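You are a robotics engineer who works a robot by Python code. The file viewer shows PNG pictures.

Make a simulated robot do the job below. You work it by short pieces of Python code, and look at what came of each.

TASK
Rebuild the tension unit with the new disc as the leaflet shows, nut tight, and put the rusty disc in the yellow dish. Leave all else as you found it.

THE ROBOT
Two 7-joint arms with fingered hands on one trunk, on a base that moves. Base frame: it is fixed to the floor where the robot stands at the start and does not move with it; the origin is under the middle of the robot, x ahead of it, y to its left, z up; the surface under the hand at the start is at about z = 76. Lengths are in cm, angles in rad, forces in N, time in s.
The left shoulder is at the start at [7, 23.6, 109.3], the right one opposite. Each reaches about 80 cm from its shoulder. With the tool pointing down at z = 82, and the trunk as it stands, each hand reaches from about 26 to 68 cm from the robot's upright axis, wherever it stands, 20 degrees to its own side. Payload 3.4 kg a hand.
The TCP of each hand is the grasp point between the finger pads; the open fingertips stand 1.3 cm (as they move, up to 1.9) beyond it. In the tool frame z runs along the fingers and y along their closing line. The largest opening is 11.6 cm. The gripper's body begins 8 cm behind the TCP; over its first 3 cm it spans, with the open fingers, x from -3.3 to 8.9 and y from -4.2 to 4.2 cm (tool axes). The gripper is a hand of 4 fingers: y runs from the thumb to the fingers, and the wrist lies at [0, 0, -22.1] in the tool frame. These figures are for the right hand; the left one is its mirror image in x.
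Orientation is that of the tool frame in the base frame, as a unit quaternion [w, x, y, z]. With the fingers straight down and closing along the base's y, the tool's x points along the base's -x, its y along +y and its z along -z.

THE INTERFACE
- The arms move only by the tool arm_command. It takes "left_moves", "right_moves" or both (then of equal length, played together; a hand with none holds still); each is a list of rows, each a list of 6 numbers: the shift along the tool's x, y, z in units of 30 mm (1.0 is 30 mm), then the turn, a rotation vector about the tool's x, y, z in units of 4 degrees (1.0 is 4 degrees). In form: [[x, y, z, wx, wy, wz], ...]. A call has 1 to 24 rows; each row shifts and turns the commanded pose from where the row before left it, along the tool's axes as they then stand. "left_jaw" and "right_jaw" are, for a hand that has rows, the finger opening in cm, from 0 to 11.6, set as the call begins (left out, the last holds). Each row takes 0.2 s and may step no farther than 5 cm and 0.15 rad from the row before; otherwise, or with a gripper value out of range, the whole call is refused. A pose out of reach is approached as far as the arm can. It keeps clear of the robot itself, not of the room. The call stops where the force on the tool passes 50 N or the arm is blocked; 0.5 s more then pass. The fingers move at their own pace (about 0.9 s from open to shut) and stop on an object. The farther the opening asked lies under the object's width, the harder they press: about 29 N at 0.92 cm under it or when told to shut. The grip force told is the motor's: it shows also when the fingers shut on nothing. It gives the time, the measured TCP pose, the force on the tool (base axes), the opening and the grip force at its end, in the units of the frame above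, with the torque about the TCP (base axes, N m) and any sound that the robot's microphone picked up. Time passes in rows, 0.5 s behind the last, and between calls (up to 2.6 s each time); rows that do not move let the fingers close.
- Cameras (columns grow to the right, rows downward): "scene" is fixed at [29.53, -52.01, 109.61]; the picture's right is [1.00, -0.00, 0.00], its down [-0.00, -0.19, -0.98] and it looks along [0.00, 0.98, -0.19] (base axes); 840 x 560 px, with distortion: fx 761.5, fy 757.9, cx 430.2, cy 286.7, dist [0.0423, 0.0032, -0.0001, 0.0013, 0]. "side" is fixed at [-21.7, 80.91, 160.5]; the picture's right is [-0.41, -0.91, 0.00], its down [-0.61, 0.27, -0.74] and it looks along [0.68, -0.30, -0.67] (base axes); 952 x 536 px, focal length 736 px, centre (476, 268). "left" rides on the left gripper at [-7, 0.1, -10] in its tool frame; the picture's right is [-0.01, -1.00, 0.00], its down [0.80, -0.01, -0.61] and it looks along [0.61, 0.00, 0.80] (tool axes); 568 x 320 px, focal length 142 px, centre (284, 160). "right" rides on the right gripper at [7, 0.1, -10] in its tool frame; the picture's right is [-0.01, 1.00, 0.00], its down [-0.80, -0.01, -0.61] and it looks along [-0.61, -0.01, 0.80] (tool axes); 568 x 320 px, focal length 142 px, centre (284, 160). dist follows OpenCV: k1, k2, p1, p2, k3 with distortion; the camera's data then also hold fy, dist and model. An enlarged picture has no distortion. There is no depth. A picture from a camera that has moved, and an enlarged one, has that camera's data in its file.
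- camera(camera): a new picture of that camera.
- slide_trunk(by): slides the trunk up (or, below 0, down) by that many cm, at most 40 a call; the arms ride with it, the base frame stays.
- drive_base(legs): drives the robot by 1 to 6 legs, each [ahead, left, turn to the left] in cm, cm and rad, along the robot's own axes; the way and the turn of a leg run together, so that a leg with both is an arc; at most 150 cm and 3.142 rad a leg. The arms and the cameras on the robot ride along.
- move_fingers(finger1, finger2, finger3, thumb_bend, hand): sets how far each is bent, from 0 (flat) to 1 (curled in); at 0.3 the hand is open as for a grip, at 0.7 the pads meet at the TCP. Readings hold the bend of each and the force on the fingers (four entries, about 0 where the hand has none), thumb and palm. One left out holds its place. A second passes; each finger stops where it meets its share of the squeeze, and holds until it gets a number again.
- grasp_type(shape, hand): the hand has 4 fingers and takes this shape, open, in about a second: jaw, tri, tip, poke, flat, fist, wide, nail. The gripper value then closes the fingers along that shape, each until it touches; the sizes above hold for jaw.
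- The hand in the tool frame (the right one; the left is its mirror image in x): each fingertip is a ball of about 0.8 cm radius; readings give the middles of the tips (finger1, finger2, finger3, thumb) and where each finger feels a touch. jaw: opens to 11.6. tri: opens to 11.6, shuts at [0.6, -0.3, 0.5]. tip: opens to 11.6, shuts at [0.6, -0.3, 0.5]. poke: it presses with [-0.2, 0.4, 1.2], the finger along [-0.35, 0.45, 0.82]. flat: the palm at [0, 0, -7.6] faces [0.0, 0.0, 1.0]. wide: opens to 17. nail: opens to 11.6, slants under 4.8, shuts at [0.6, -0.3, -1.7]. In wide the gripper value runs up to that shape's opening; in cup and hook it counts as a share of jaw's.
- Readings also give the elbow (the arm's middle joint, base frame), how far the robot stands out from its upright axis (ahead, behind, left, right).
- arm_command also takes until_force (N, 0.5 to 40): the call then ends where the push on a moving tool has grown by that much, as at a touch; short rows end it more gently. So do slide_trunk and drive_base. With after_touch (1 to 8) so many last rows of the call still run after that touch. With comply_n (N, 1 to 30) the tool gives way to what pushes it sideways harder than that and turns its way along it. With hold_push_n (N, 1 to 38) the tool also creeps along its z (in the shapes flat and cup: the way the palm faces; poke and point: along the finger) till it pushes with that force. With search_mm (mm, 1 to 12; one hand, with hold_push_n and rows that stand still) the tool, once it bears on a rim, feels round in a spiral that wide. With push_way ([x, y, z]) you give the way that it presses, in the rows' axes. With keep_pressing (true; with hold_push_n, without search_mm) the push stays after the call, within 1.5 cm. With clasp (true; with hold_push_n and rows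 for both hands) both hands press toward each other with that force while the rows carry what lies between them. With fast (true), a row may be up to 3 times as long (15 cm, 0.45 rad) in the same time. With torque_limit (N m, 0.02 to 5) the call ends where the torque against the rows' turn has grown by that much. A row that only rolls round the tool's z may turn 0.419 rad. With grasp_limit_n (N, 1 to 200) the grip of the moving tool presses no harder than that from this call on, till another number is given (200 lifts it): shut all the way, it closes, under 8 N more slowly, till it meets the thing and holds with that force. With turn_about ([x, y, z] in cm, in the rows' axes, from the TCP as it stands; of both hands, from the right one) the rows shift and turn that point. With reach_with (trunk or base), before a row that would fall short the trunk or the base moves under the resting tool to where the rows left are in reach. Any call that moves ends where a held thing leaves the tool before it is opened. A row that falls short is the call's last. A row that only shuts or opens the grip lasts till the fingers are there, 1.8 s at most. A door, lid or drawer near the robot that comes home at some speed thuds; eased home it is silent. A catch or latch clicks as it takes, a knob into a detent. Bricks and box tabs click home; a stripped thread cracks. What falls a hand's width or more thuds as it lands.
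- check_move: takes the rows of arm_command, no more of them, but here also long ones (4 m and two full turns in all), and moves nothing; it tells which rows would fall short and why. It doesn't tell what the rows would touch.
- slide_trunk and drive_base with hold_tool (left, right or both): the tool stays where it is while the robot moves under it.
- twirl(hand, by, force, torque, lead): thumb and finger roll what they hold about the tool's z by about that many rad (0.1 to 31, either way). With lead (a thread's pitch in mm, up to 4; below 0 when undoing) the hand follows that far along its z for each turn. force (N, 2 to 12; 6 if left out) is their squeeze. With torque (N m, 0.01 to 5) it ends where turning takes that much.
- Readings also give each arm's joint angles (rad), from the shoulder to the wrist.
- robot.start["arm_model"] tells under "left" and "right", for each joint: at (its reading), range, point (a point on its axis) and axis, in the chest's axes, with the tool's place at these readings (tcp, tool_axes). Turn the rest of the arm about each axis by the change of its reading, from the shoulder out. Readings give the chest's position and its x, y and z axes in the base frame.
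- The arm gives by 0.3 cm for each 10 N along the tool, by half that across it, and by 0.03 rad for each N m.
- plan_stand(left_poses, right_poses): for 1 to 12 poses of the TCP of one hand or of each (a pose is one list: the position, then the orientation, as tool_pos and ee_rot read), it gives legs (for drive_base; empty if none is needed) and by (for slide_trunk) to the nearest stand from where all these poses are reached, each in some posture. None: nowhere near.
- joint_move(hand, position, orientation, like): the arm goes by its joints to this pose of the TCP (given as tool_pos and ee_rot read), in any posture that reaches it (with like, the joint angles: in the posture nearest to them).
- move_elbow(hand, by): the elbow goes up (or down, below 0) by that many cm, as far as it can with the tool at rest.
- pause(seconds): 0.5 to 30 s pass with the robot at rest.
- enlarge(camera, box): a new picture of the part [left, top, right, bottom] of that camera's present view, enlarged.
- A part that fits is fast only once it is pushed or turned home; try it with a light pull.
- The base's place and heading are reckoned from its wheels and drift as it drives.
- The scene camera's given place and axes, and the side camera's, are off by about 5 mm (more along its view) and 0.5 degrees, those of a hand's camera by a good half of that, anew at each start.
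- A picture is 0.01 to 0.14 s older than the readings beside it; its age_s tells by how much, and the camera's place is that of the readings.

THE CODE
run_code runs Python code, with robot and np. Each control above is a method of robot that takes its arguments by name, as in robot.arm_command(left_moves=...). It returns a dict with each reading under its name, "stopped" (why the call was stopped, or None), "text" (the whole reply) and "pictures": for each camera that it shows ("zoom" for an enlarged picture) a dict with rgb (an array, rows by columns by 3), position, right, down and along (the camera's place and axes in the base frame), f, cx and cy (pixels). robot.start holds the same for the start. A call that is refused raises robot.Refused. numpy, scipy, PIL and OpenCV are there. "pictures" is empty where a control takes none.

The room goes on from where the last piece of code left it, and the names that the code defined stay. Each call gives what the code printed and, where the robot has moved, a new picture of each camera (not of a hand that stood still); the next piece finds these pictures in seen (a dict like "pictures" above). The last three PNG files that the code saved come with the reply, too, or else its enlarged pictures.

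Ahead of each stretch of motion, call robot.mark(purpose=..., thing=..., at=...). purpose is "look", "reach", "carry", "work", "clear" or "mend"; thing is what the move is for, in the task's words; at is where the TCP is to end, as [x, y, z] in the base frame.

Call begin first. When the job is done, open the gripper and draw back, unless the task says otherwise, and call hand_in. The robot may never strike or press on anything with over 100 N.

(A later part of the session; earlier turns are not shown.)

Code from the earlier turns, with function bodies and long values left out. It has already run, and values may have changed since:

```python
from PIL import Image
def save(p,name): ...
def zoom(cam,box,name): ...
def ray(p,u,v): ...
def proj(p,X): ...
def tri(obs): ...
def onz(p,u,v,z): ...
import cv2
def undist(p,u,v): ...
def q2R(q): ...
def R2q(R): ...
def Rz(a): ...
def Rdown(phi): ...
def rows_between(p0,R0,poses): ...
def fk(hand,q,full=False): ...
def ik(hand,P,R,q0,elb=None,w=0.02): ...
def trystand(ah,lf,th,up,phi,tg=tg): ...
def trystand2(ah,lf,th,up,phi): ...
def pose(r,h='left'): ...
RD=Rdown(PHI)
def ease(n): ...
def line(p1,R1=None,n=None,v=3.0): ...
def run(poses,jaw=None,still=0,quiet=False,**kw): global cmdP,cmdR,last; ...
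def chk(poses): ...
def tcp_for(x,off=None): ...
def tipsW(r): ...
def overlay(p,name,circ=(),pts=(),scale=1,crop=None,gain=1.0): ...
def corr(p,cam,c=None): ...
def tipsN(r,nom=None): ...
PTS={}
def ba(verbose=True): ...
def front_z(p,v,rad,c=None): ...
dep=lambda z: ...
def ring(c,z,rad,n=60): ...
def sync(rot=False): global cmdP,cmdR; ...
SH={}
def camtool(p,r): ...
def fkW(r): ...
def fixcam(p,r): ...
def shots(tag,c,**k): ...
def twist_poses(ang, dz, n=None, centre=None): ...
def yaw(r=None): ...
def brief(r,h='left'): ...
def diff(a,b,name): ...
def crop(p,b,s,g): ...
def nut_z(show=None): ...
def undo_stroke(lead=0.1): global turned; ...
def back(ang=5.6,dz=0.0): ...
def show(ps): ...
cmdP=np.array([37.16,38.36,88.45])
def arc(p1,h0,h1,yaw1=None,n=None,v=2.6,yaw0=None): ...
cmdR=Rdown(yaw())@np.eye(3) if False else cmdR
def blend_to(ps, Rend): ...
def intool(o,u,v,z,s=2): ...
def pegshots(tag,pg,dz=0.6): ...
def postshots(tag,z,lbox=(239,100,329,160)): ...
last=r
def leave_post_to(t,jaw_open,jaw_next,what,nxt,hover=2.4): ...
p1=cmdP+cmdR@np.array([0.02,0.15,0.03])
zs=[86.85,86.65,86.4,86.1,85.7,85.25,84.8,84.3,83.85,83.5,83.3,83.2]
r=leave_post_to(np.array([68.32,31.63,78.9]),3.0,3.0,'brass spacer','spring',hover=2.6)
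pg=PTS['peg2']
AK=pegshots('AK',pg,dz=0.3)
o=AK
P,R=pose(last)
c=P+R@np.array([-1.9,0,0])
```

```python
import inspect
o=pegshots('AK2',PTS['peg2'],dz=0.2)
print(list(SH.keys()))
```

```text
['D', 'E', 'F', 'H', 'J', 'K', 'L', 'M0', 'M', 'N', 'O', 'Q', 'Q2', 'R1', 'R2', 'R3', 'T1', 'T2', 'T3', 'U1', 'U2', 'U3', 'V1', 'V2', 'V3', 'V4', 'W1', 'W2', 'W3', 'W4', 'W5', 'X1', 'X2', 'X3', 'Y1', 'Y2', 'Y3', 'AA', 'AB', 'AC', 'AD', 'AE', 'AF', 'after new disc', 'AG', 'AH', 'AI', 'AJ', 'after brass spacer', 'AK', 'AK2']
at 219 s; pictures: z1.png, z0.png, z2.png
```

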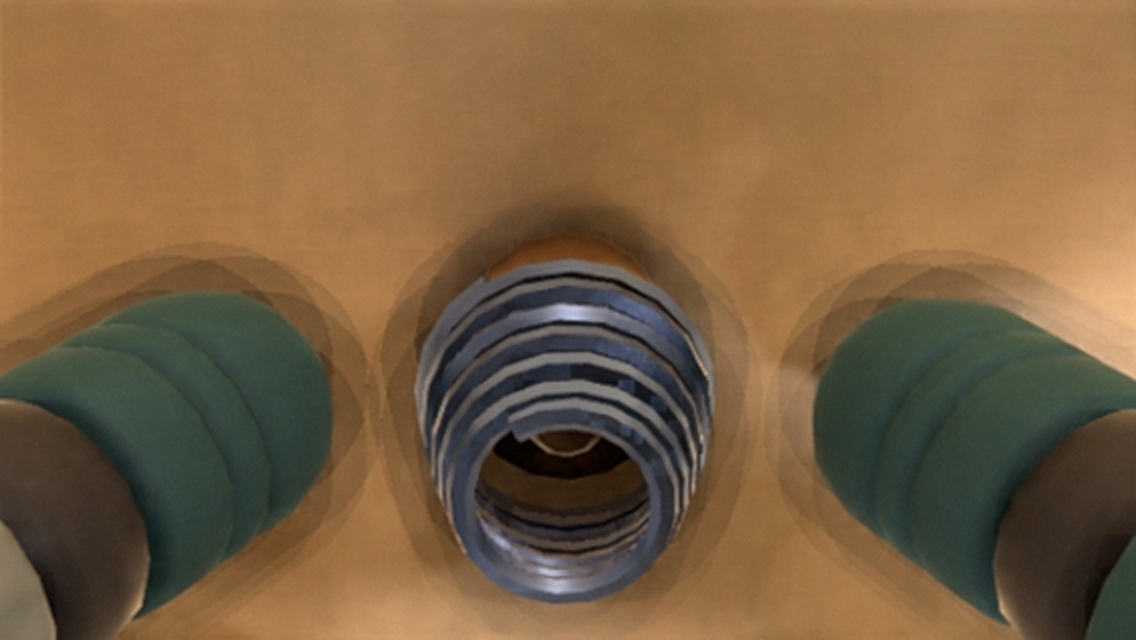

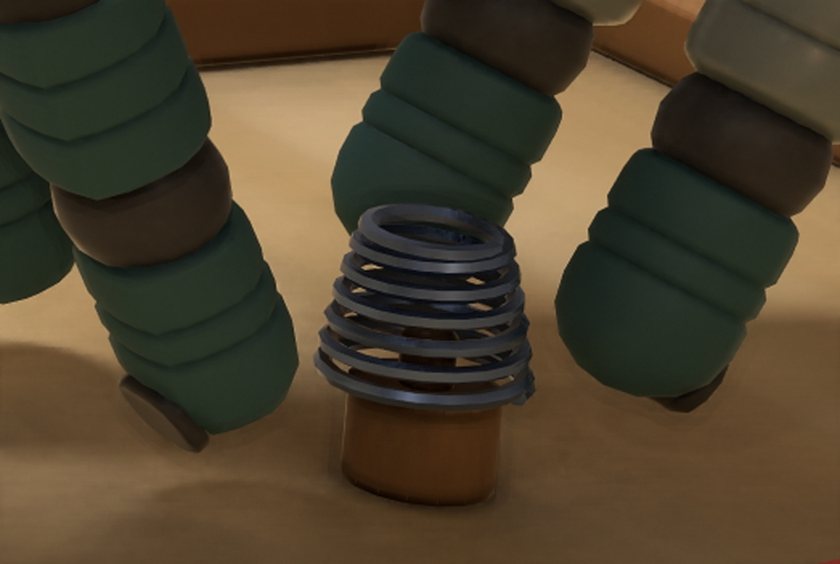

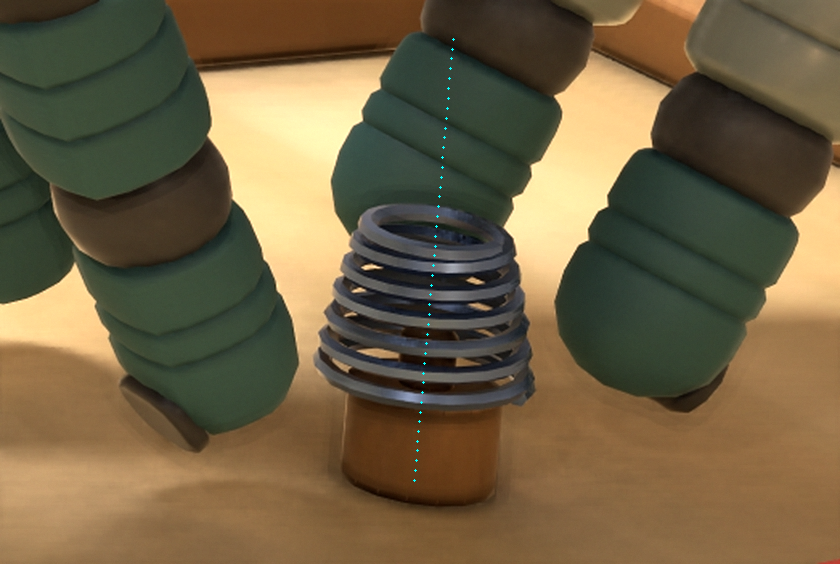

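```python
for k in ['T1','T2','T3','U1','U2','U3','V1','AK2']:
    s=SH[k]['state']; print(k,s['clock'],s['left_tool_pos'],s['left_grip_width'],s['left_grip_force'],s['left_fingertips'][0],s['left_fingertips'][3],list(SH[k].keys()))
def tile(keys,cam,name,w=560):
    ims=[]
    for k in keys:
        im=np.clip(SH[k][cam]['rgb'].astype(float)*1.7,0,255).astype(np.uint8)
        im=cv2.resize(im,(w,int(w*im.shape[0]/im.shape[1]))); cv2.putText(im,k,(5,25),0,0.8,(255,255,0),2); ims.append(im)
    H=max(i.shape[0] for i in ims); ims=[np.pad(i,((0,H-i.shape[0]),(0,0),(0,0))) for i in ims]
    rows=[np.hstack(ims[i:i+3]+[np.zeros_like(ims[0])]*(3-len(ims[i:i+3]))) for i in range(0,len(ims),3)]
    Image.fromarray(np.vstack(rows)).save(name)
tile(['T1','T2','T3','U1','U2','U3'],'l','z1.png'); tile(['T1','T2','T3','U1','U2','U3'],'c','z2.png')
```

```text
T1 112.0 [36.76, 40.19, 83.86] 3.36 0.1 [-1.92, 2.47, 0.4] [-1.89, -2.38, 0.41] ['state', 'l', 'c']
T2 114.4 [36.85, 40.25, 83.79] 0.94 5.3 [-1.83, 1.58, 0.38] [-1.92, -1.49, 0.41] ['state', 'l', 'c']
T3 116.8 [36.93, 40.18, 87.49] 0.86 4.9 [-1.83, 1.58, 0.38] [-1.92, -1.49, 0.41] ['state', 'l', 'c']
U1 120.2 [68.24, 31.66, 79.92] 0.56 4.6 [-1.95, 1.51, 0.4] [-1.92, -1.39, 0.5] ['state', 'l', 'c']
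U2 121.7 [68.28, 31.69, 79.14] 0.59 5.3 [-1.97, 1.53, 0.53] [-1.92, -1.39, 0.5] ['state', 'l', 'c']
U3 124.0 [68.29, 31.65, 81.3] 3.06 0.1 [-1.94, 2.32, 0.5] [-1.92, -2.35, 0.48] ['state', 'l', 'c']
V1 128.3 [36.88, 40.1, 83.54] 2.38 0.0 [-1.94, 2.03, 0.38] [-1.88, -2.07, 0.48] ['state', 'l', 'c']
AK2 218.9 [68.28, 31.63, 78.82] 2.94 0.1 [-1.88, 2.27, 0.46] [-1.83, -2.42, 0.44] ['state', 'l', 'c']
at 219 s; pictures: z1.png, z2.png
```

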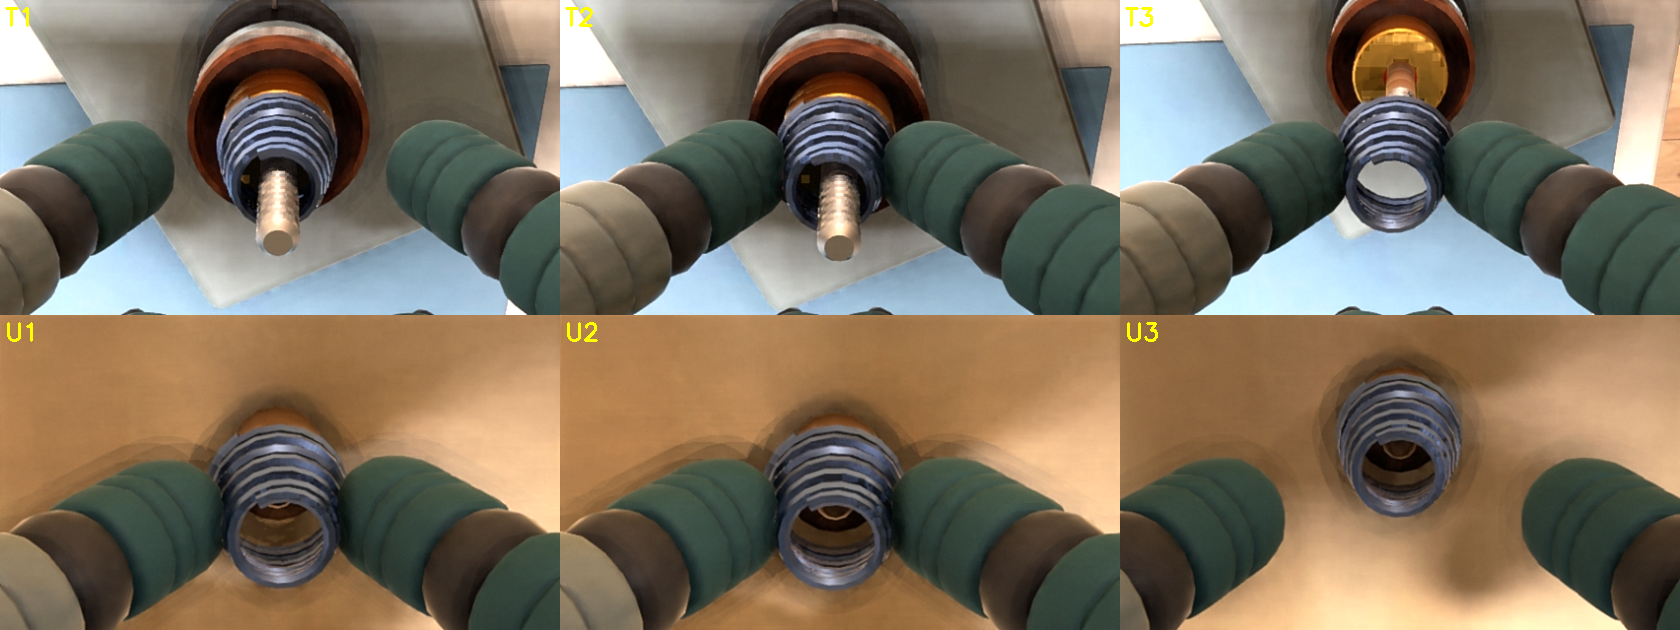

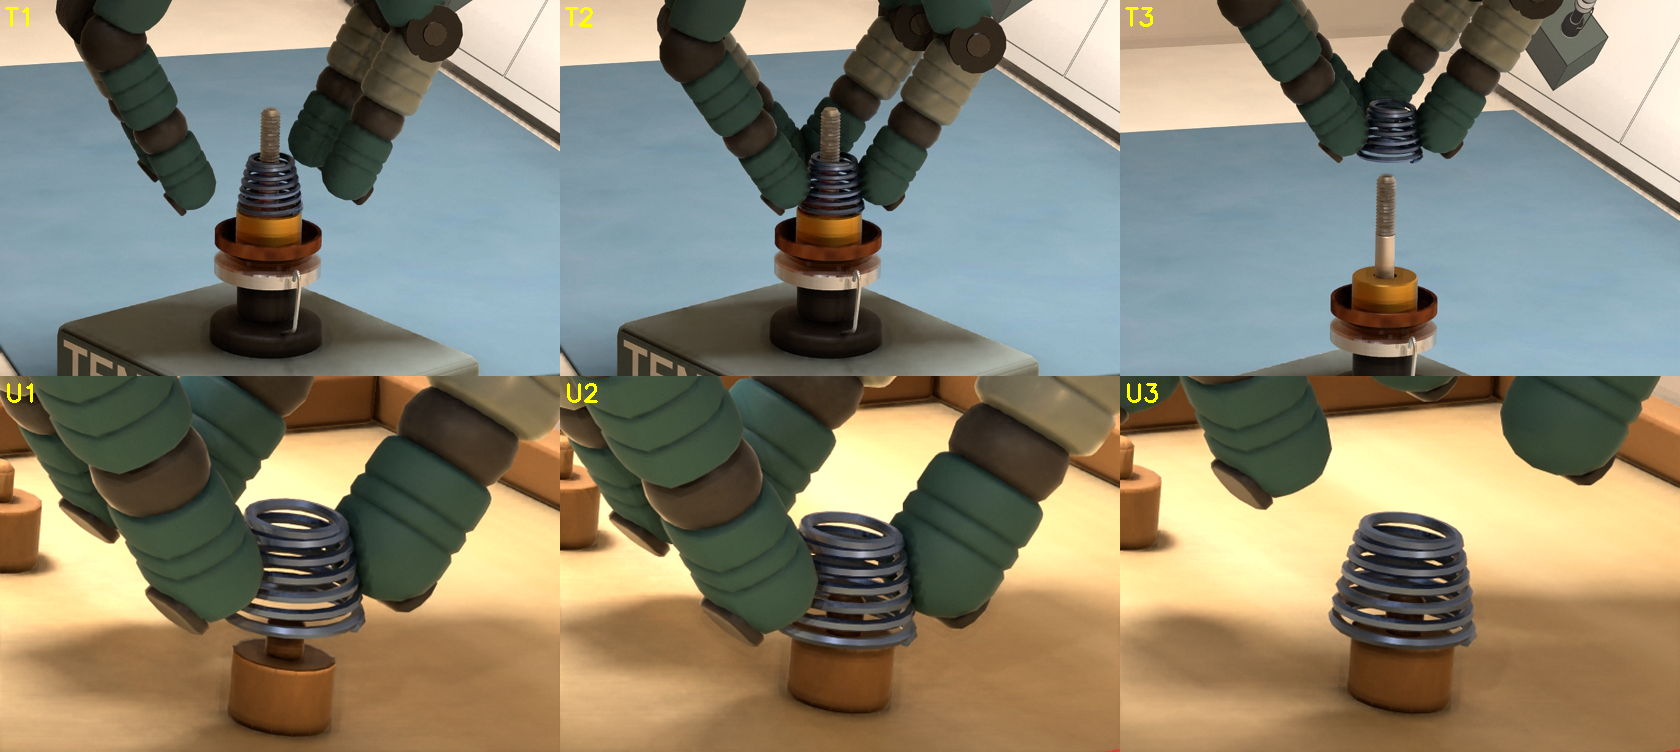

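```python
t=cmdP+RD@np.array([0.07,0.04,0])+[0,0,0.12]
robot.mark(purpose="reach",thing="spring",at=[float(v) for v in t])
r=run(line(t,n=2),jaw=0,still=6,grasp_limit_n=4.5)
o=pegshots('AL',PTS['peg2'],dz=0.4)
```

```text
t 221.3 stop None | P [68.3  31.83 79.07] cmd-P [ 0.047 -0.124 -0.05 ] yaw 10.0 rot err [-0.001 -0.002 -0.   ] zax [ 0.002 -0.001] F [-0.15, 0.2, 0.04] T [-0.01, -0.01, 0.01] w 0.88 gf 4.6
   tips [[-1.92, 1.76, 0.41], [1.91, 0.54, 0.44], [1.96, -0.58, 0.45], [-1.74, -1.35, 0.38]] ff [4.4, 0.0, 0.0, 0.1, 4.5, 0.1] touch [[-1.78, 1.16, 0.45], None, None, [-1.85, -0.79, 0.53]] 
   q [0.787, 0.689, -0.482, 0.714, 0.822, -1.429, 0.101] chest z 121.13
at 221 s; pictures: scene, left, side, z1.png, z0.png, z2.png
```

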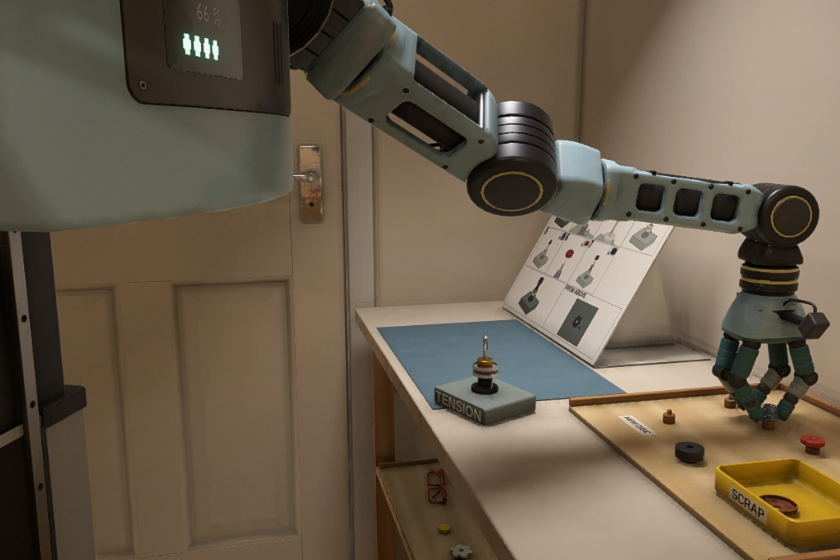

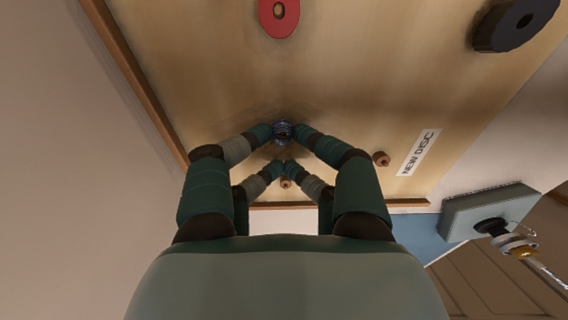

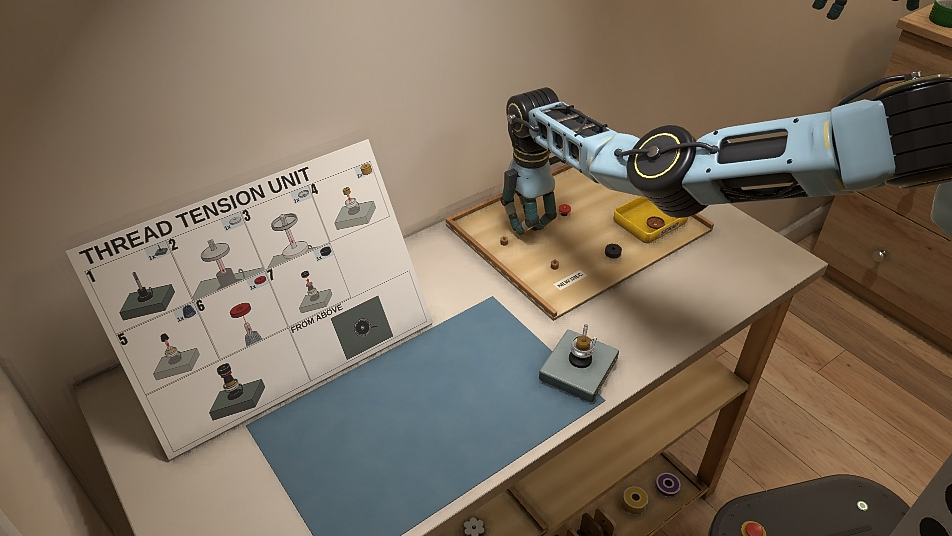

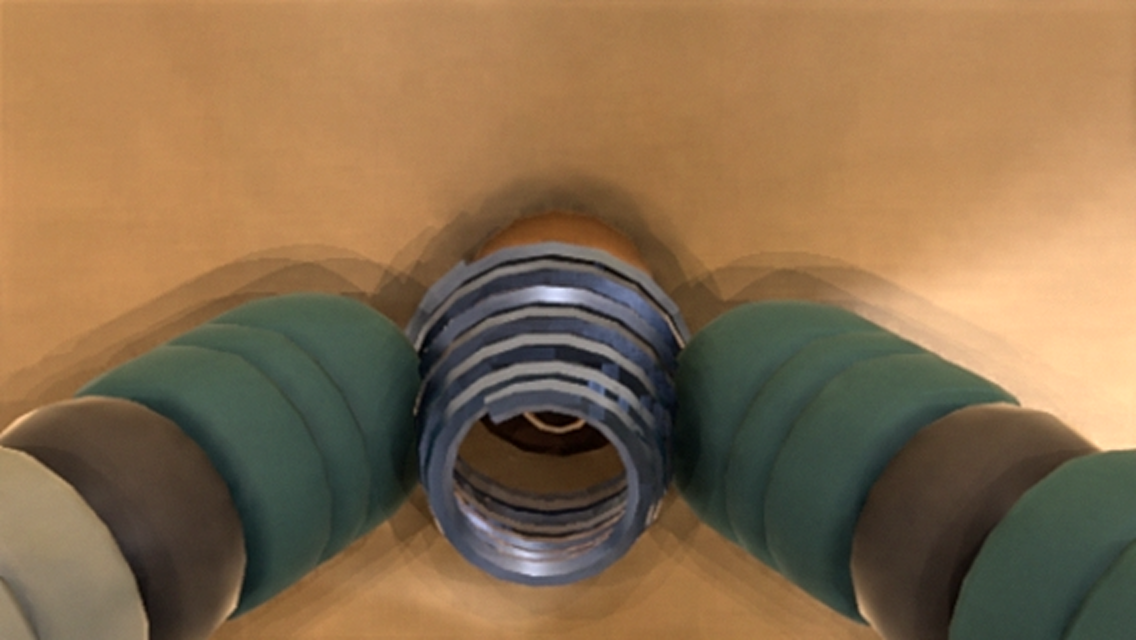

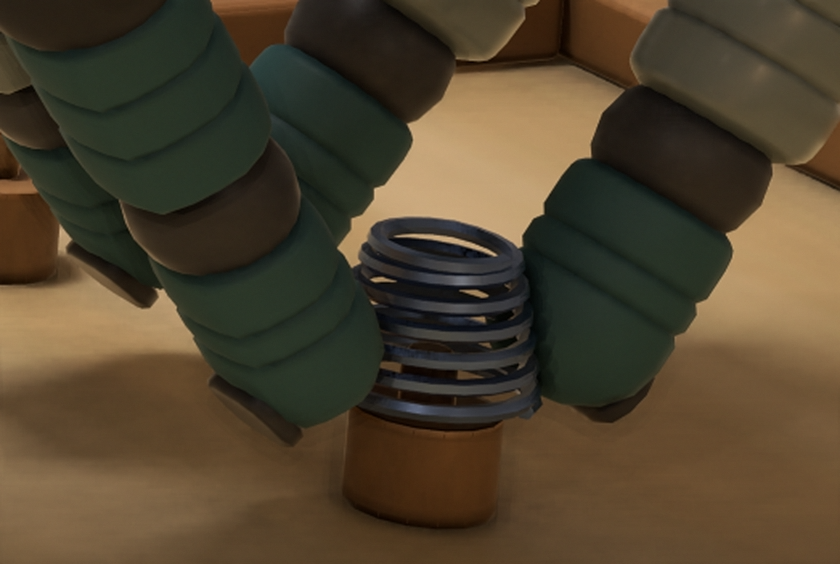

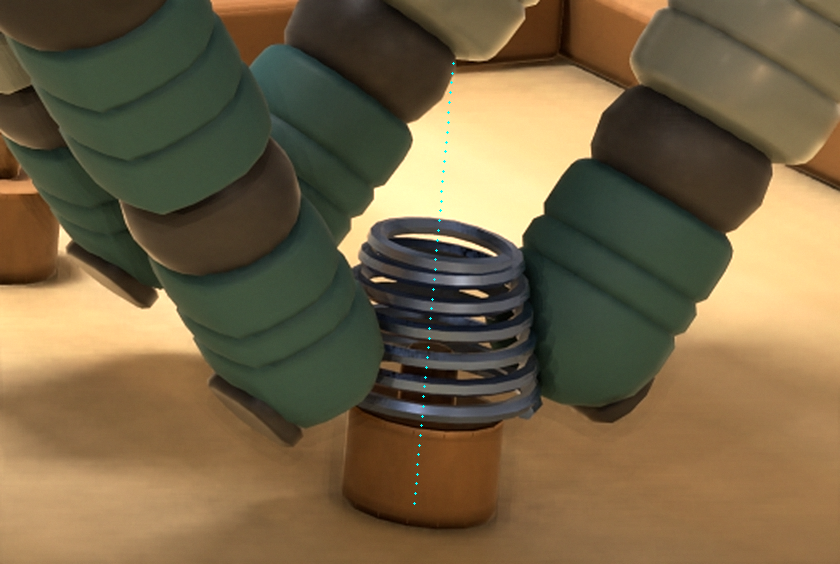

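```python
tgt=np.array([36.92,40.26,87.45])
robot.mark(purpose="carry",thing="spring",at=[36.92,40.26,83.9])
p0=cmdP.copy()
ps=[(p0+[0,0,0.35],RD),(p0+[0,0,1.2],RD)]
sv=cmdP.copy(); cmdP=p0+[0,0,1.2]
ps+=blend_to(arc(tgt,8,4.5,v=2.5),RD); cmdP=sv
show(ps)
r=run(ps)
o=postshots('AM',86.0)
```

```text
[[68.3, 31.7, 79.4], [68.3, 31.7, 80.2], [68.2, 31.7, 81.0], [67.6, 31.9, 82.3], [66.3, 32.3, 83.7], [64.2, 32.8, 85.0], [61.6, 33.5, 86.2], [58.6, 34.4, 87.2], [55.4, 35.2, 88.0], [52.0, 36.1, 88.6], [48.7, 37.0, 89.1], [45.6, 37.9, 89.3], [42.7, 38.7, 89.4], [40.3, 39.3, 89.2], [38.4, 39.8, 88.8], [37.2, 40.2, 88.2], [36.9, 40.3, 87.4]]
t 226.1 stop None | P [36.91 40.07 87.2 ] cmd-P [0.01 0.19 0.25] yaw 10.0 rot err [ 0.    -0.003 -0.   ] zax [0.003 0.   ] F [0.3, 0.1, -0.9] T [0.02, 0.05, -0.01] w 0.88 gf 4.3
   tips [[-1.9, 1.6, 0.41], [1.87, 0.69, 0.38], [1.96, -0.58, 0.45], [-1.88, -1.28, 0.37]] ff [4.3, 0.1, 0.0, 0.0, 4.4, 0.0] touch [[-1.76, 1.14, 0.48], None, None, [-1.87, -0.79, 0.42]] 
   q [-0.934, 0.654, 0.967, 2.105, 1.058, -1.672, 0.098] chest z 121.09
at 226 s; pictures: scene, left, side, z1.png, z0.png, z2.png
```

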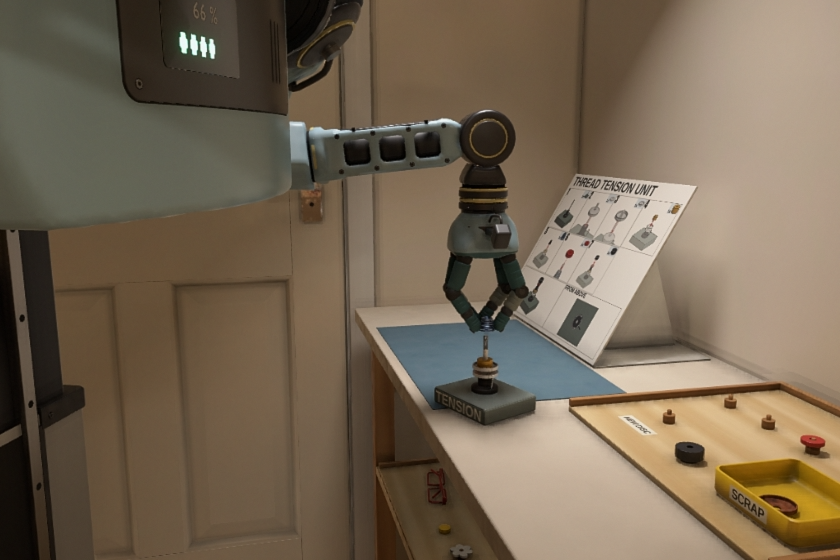

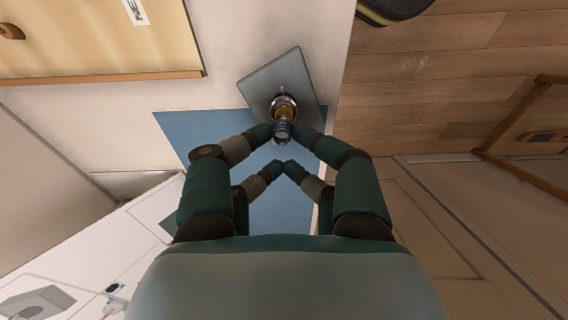

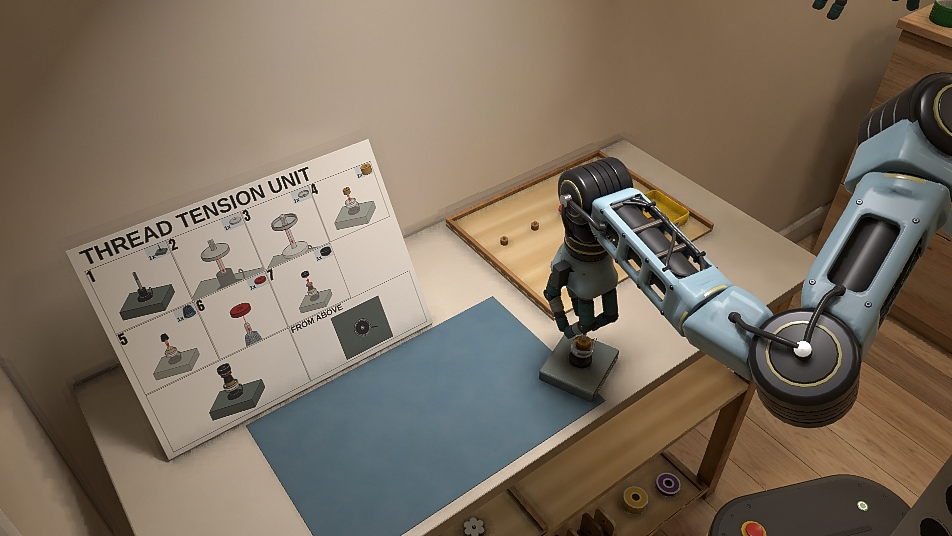

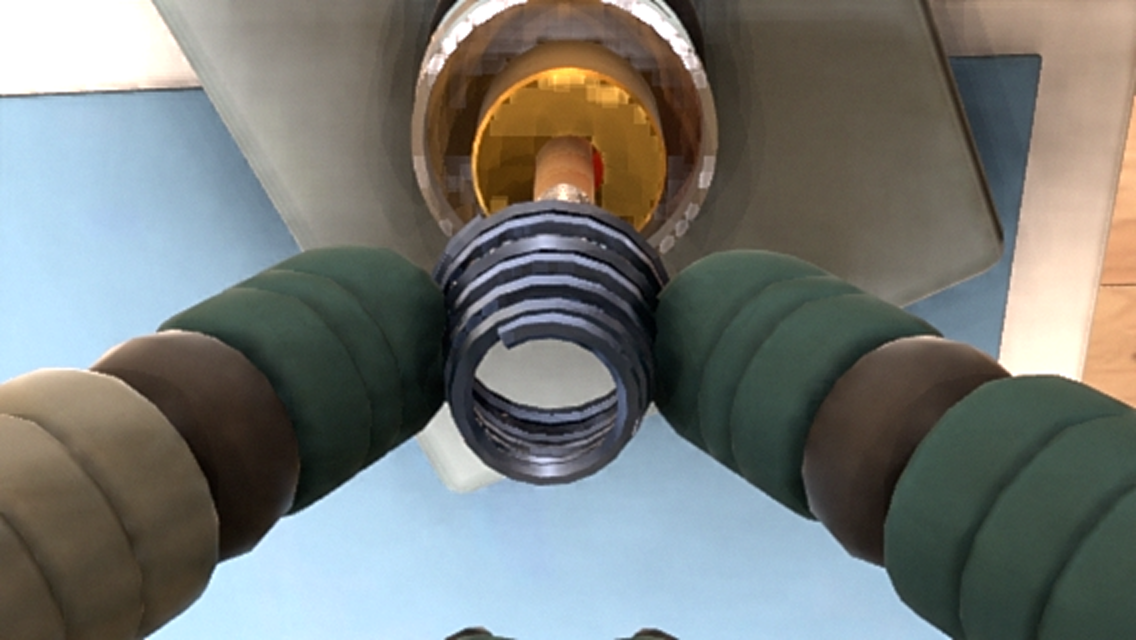

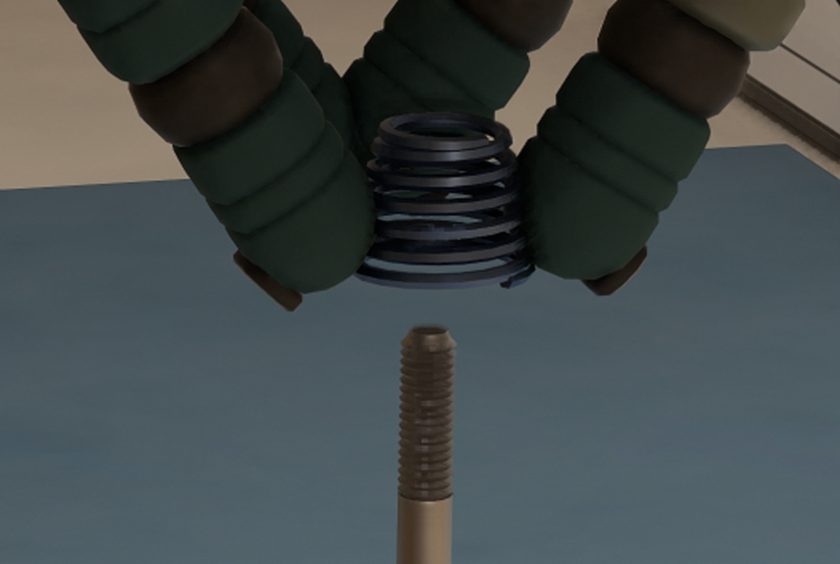

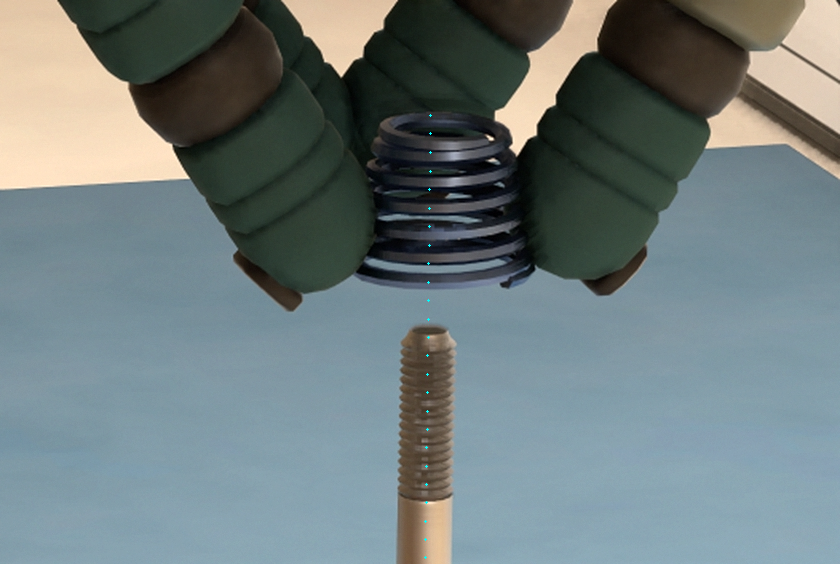

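```python
o=SH['AM']; l=o['l']; cs=corr(o['c'],'scene')
P,R=pose(o['state'])
A=onz(l,569/2,158/2,82.42-0.1); 
Xt,res=tri([(l,548/2,400/2),(cs,445,133)]); print('top',Xt,res)
for z in (87.45,87.6,87.75): print(z,onz(l,548/2,400/2,z))
for z in (85.9,86.05,86.2): print(z,onz(l,550/2,305/2,z))
print('spacer',A, onz(l,569/2,158/2,82.42))
print('zb',front_z(cs,288,0.975),'zt',front_z(cs,152,0.75))
zb=86.05; c=onz(l,550/2,305/2,zb)
overlay(l,'z1.png',pts=ring(A,A[2],0.95)+ring(c,zb,0.975)+ring(c,zb+1.5,0.75),scale=2,gain=1.7)
```

```text
top [37.38  38.307 87.629] [0.05 0.05]
87.45 [37.415 38.393 87.45 ]
87.6 [37.427 38.313 87.6  ]
87.75 [37.439 38.233 87.75 ]
85.9 [37.422 38.37  85.9  ]
86.05 [37.433 38.301 86.05 ]
86.2 [37.443 38.233 86.2  ]
spacer [37.264 38.42  82.32 ] [37.27  38.385 82.42 ]
zb 86.1928359297218 zt 87.58995377981525
at 226 s; pictures: z1.png
```

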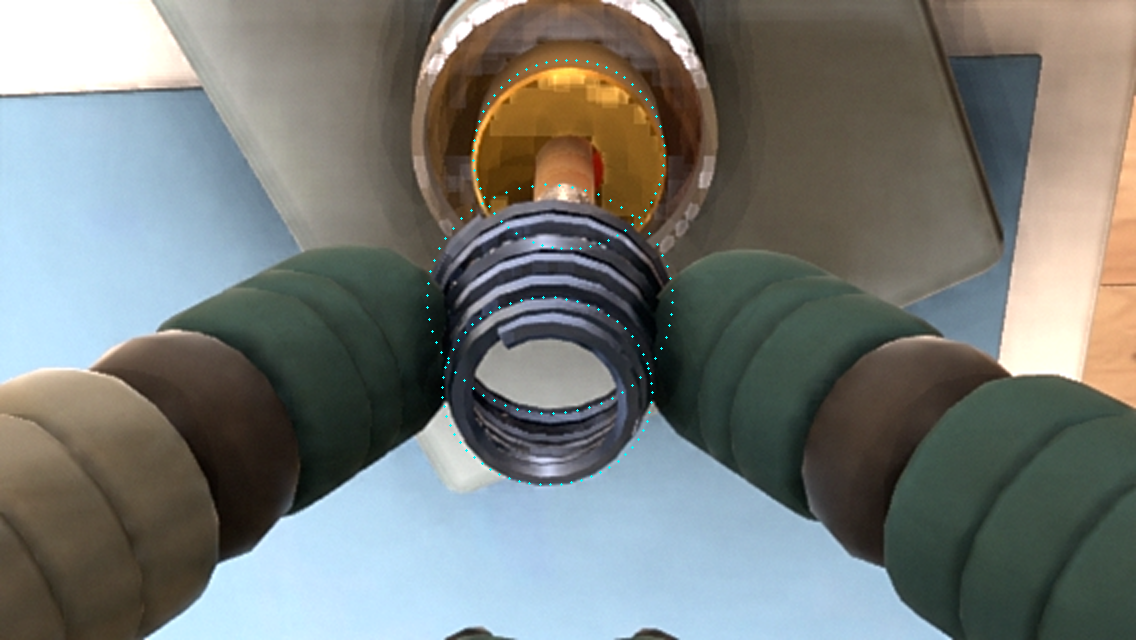

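```python
x,y=cmdP[0]-0.17,cmdP[1]-0.02
ps=[(np.array([x+0.04,y,87.3]),RD),(np.array([x,y,86.95]),RD)]+[(np.array([x,y,z]),RD) for z in (86.5,86.0,85.5,85.0,84.5,84.1,83.8,83.66)]
r=run(ps,until_force=3)
o=postshots('AN',83.2)
```

```text
t 228.4 stop None | P [36.71 40.24 83.56] cmd-P [ 0.04 -0.    0.1 ] yaw 10.0 rot err [ 0.    -0.003 -0.   ] zax [0.003 0.   ] F [0.2, -0.4, 0.7] T [-0.04, -0.01, 0.0] w 0.89 gf 4.5
   tips [[-1.9, 1.6, 0.41], [1.87, 0.69, 0.38], [1.96, -0.58, 0.45], [-1.88, -1.28, 0.37]] ff [4.8, 0.0, 0.1, 0.0, 4.7, 0.0] touch [[-1.71, 1.12, 0.47], None, None, [-1.82, -0.75, 0.54]] 
   q [-0.867, 0.602, 0.86, 2.044, 0.958, -1.616, 0.051] chest z 121.29
at 228 s; pictures: scene, left, side, z1.png, z0.png, z2.png
```

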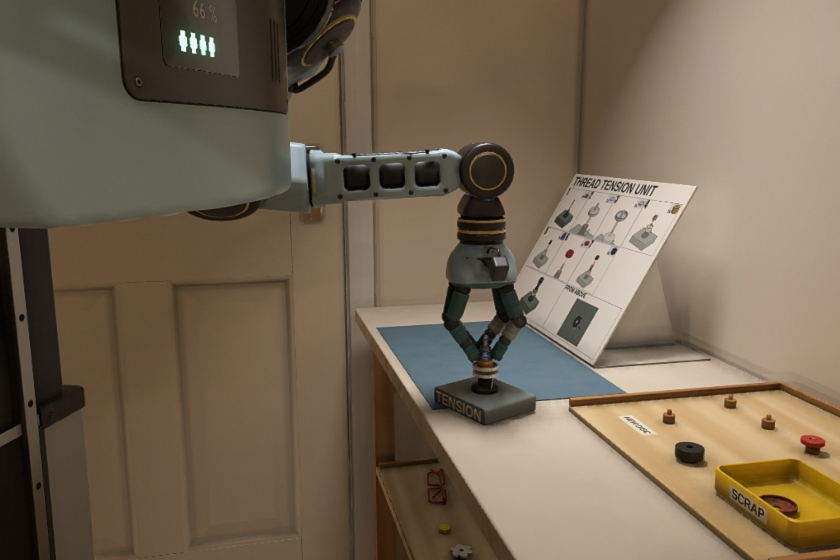

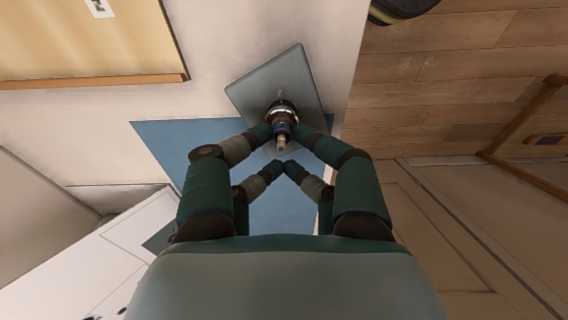

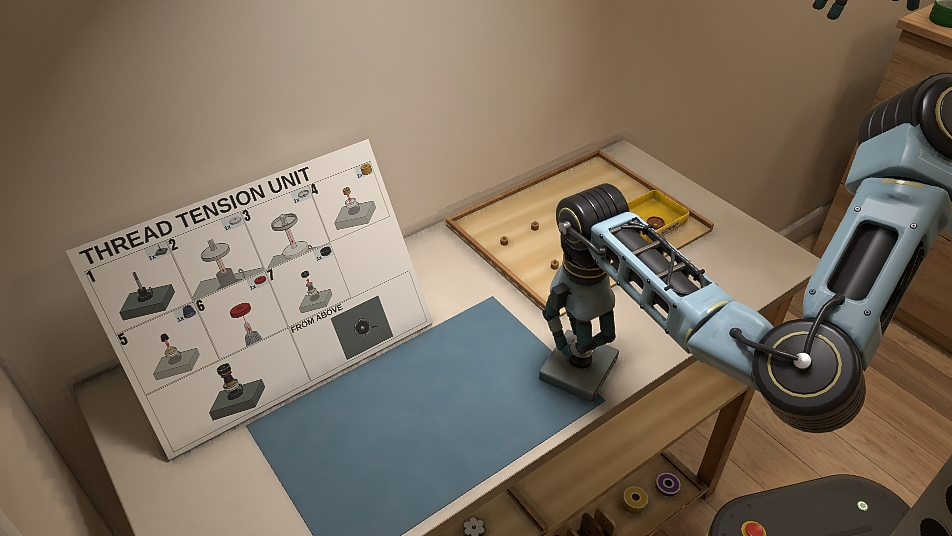

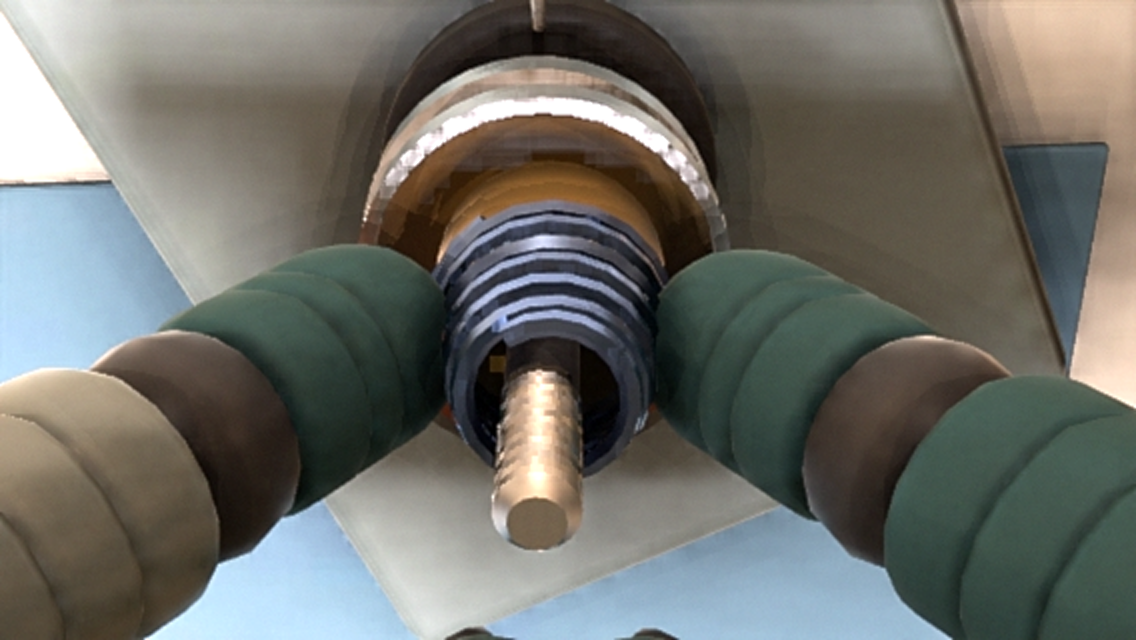

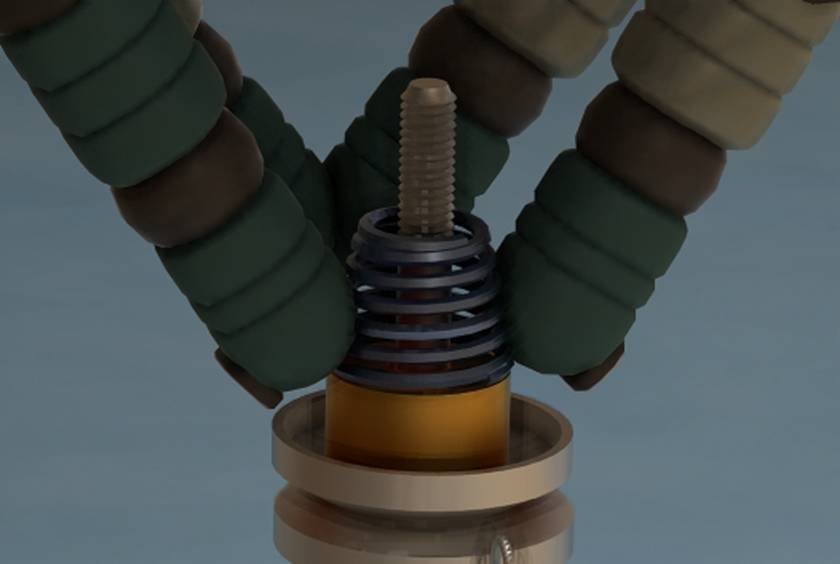

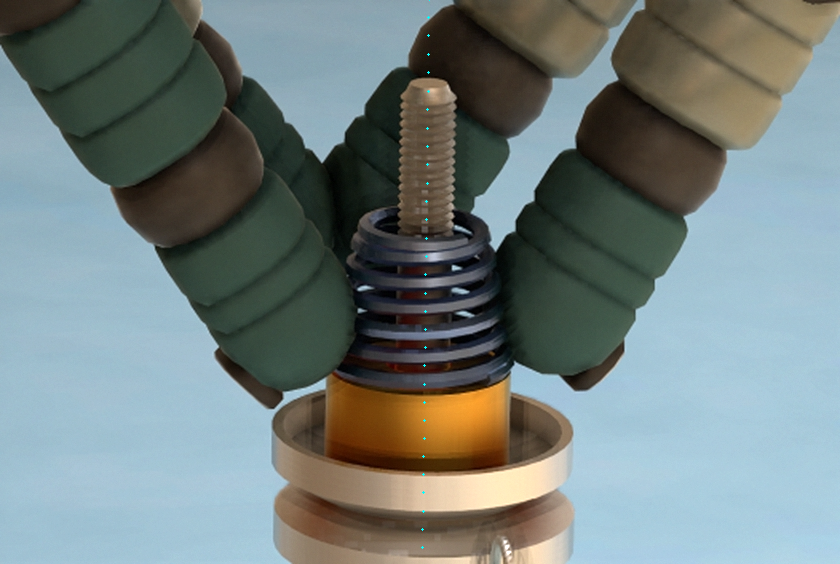

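```python
r=leave_post_to([69.95,24.75,78.5],2.9,3.3,'spring','red washer',hover=2.4)
o=pegshots('AO',PTS['peg3'],dz=0.0)
overlay(SH['after spring'],'z3.png',gain=1.7)
```

```text
t 230.7 stop None | P [36.67 40.08 86.79] cmd-P [0.08 0.16 0.11] yaw 10.2 rot err [ 0.    -0.003  0.004] zax [0.003 0.   ] F [-0.4, 0.0, -0.3] T [-0.02, -0.01, 0.02] w 2.97 gf 0.1
   tips [[-1.84, 2.19, 0.49], [1.96, 2.2, 0.49], [1.81, -2.31, 0.5], [-1.75, -2.24, 0.49]] ff [0.0, 0.0, 0.0, 0.0, 0.0, 0.0] touch None 
   q [-0.876, 0.611, 0.944, 2.101, 1.005, -1.702, 0.065] chest z 121.29
[[37.1, 40.1, 87.5], [38.3, 39.5, 88.1], [40.0, 38.7, 88.4], [42.2, 37.7, 88.5], [44.8, 36.5, 88.5], [47.7, 35.1, 88.3], [50.8, 33.7, 88.0], [54.0, 32.2, 87.6], [57.1, 30.7, 87.0], [60.2, 29.3, 86.3], [63.0, 28.0, 85.5], [65.4, 26.9, 84.7], [67.5, 25.9, 83.7], [69.0, 25.2, 82.7], [69.8, 24.8, 81.7], [70.0, 24.8, 80.9], [70.0, 24.8, 80.3], [70.0, 24.8, 79.6], [70.0, 24.8, 79.0], [70.0, 24.8, 78.6], [70.0, 24.8, 78.5]]
t 235.8 stop None | P [69.94 24.69 78.32] cmd-P [0.01 0.06 0.18] yaw 10.1 rot err [ 0.    -0.003  0.002] zax [0.003 0.   ] F [0.4, 0.0, 0.5] T [0.0, -0.01, -0.01] w 3.34 gf 0.1
   tips [[-1.86, 2.39, 0.52], [1.83, 2.36, 0.49], [1.98, -2.5, 0.53], [-1.8, -2.52, 0.44]] ff [0.0, 0.0, 0.0, 0.1, 0.0, 0.0] touch None 
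   q [0.824, 0.557, -0.497, 0.707, 0.735, -1.435, 0.213] chest z 121.25
at 236 s; pictures: scene, left, side, z0.png, z2.png, z3.png
```

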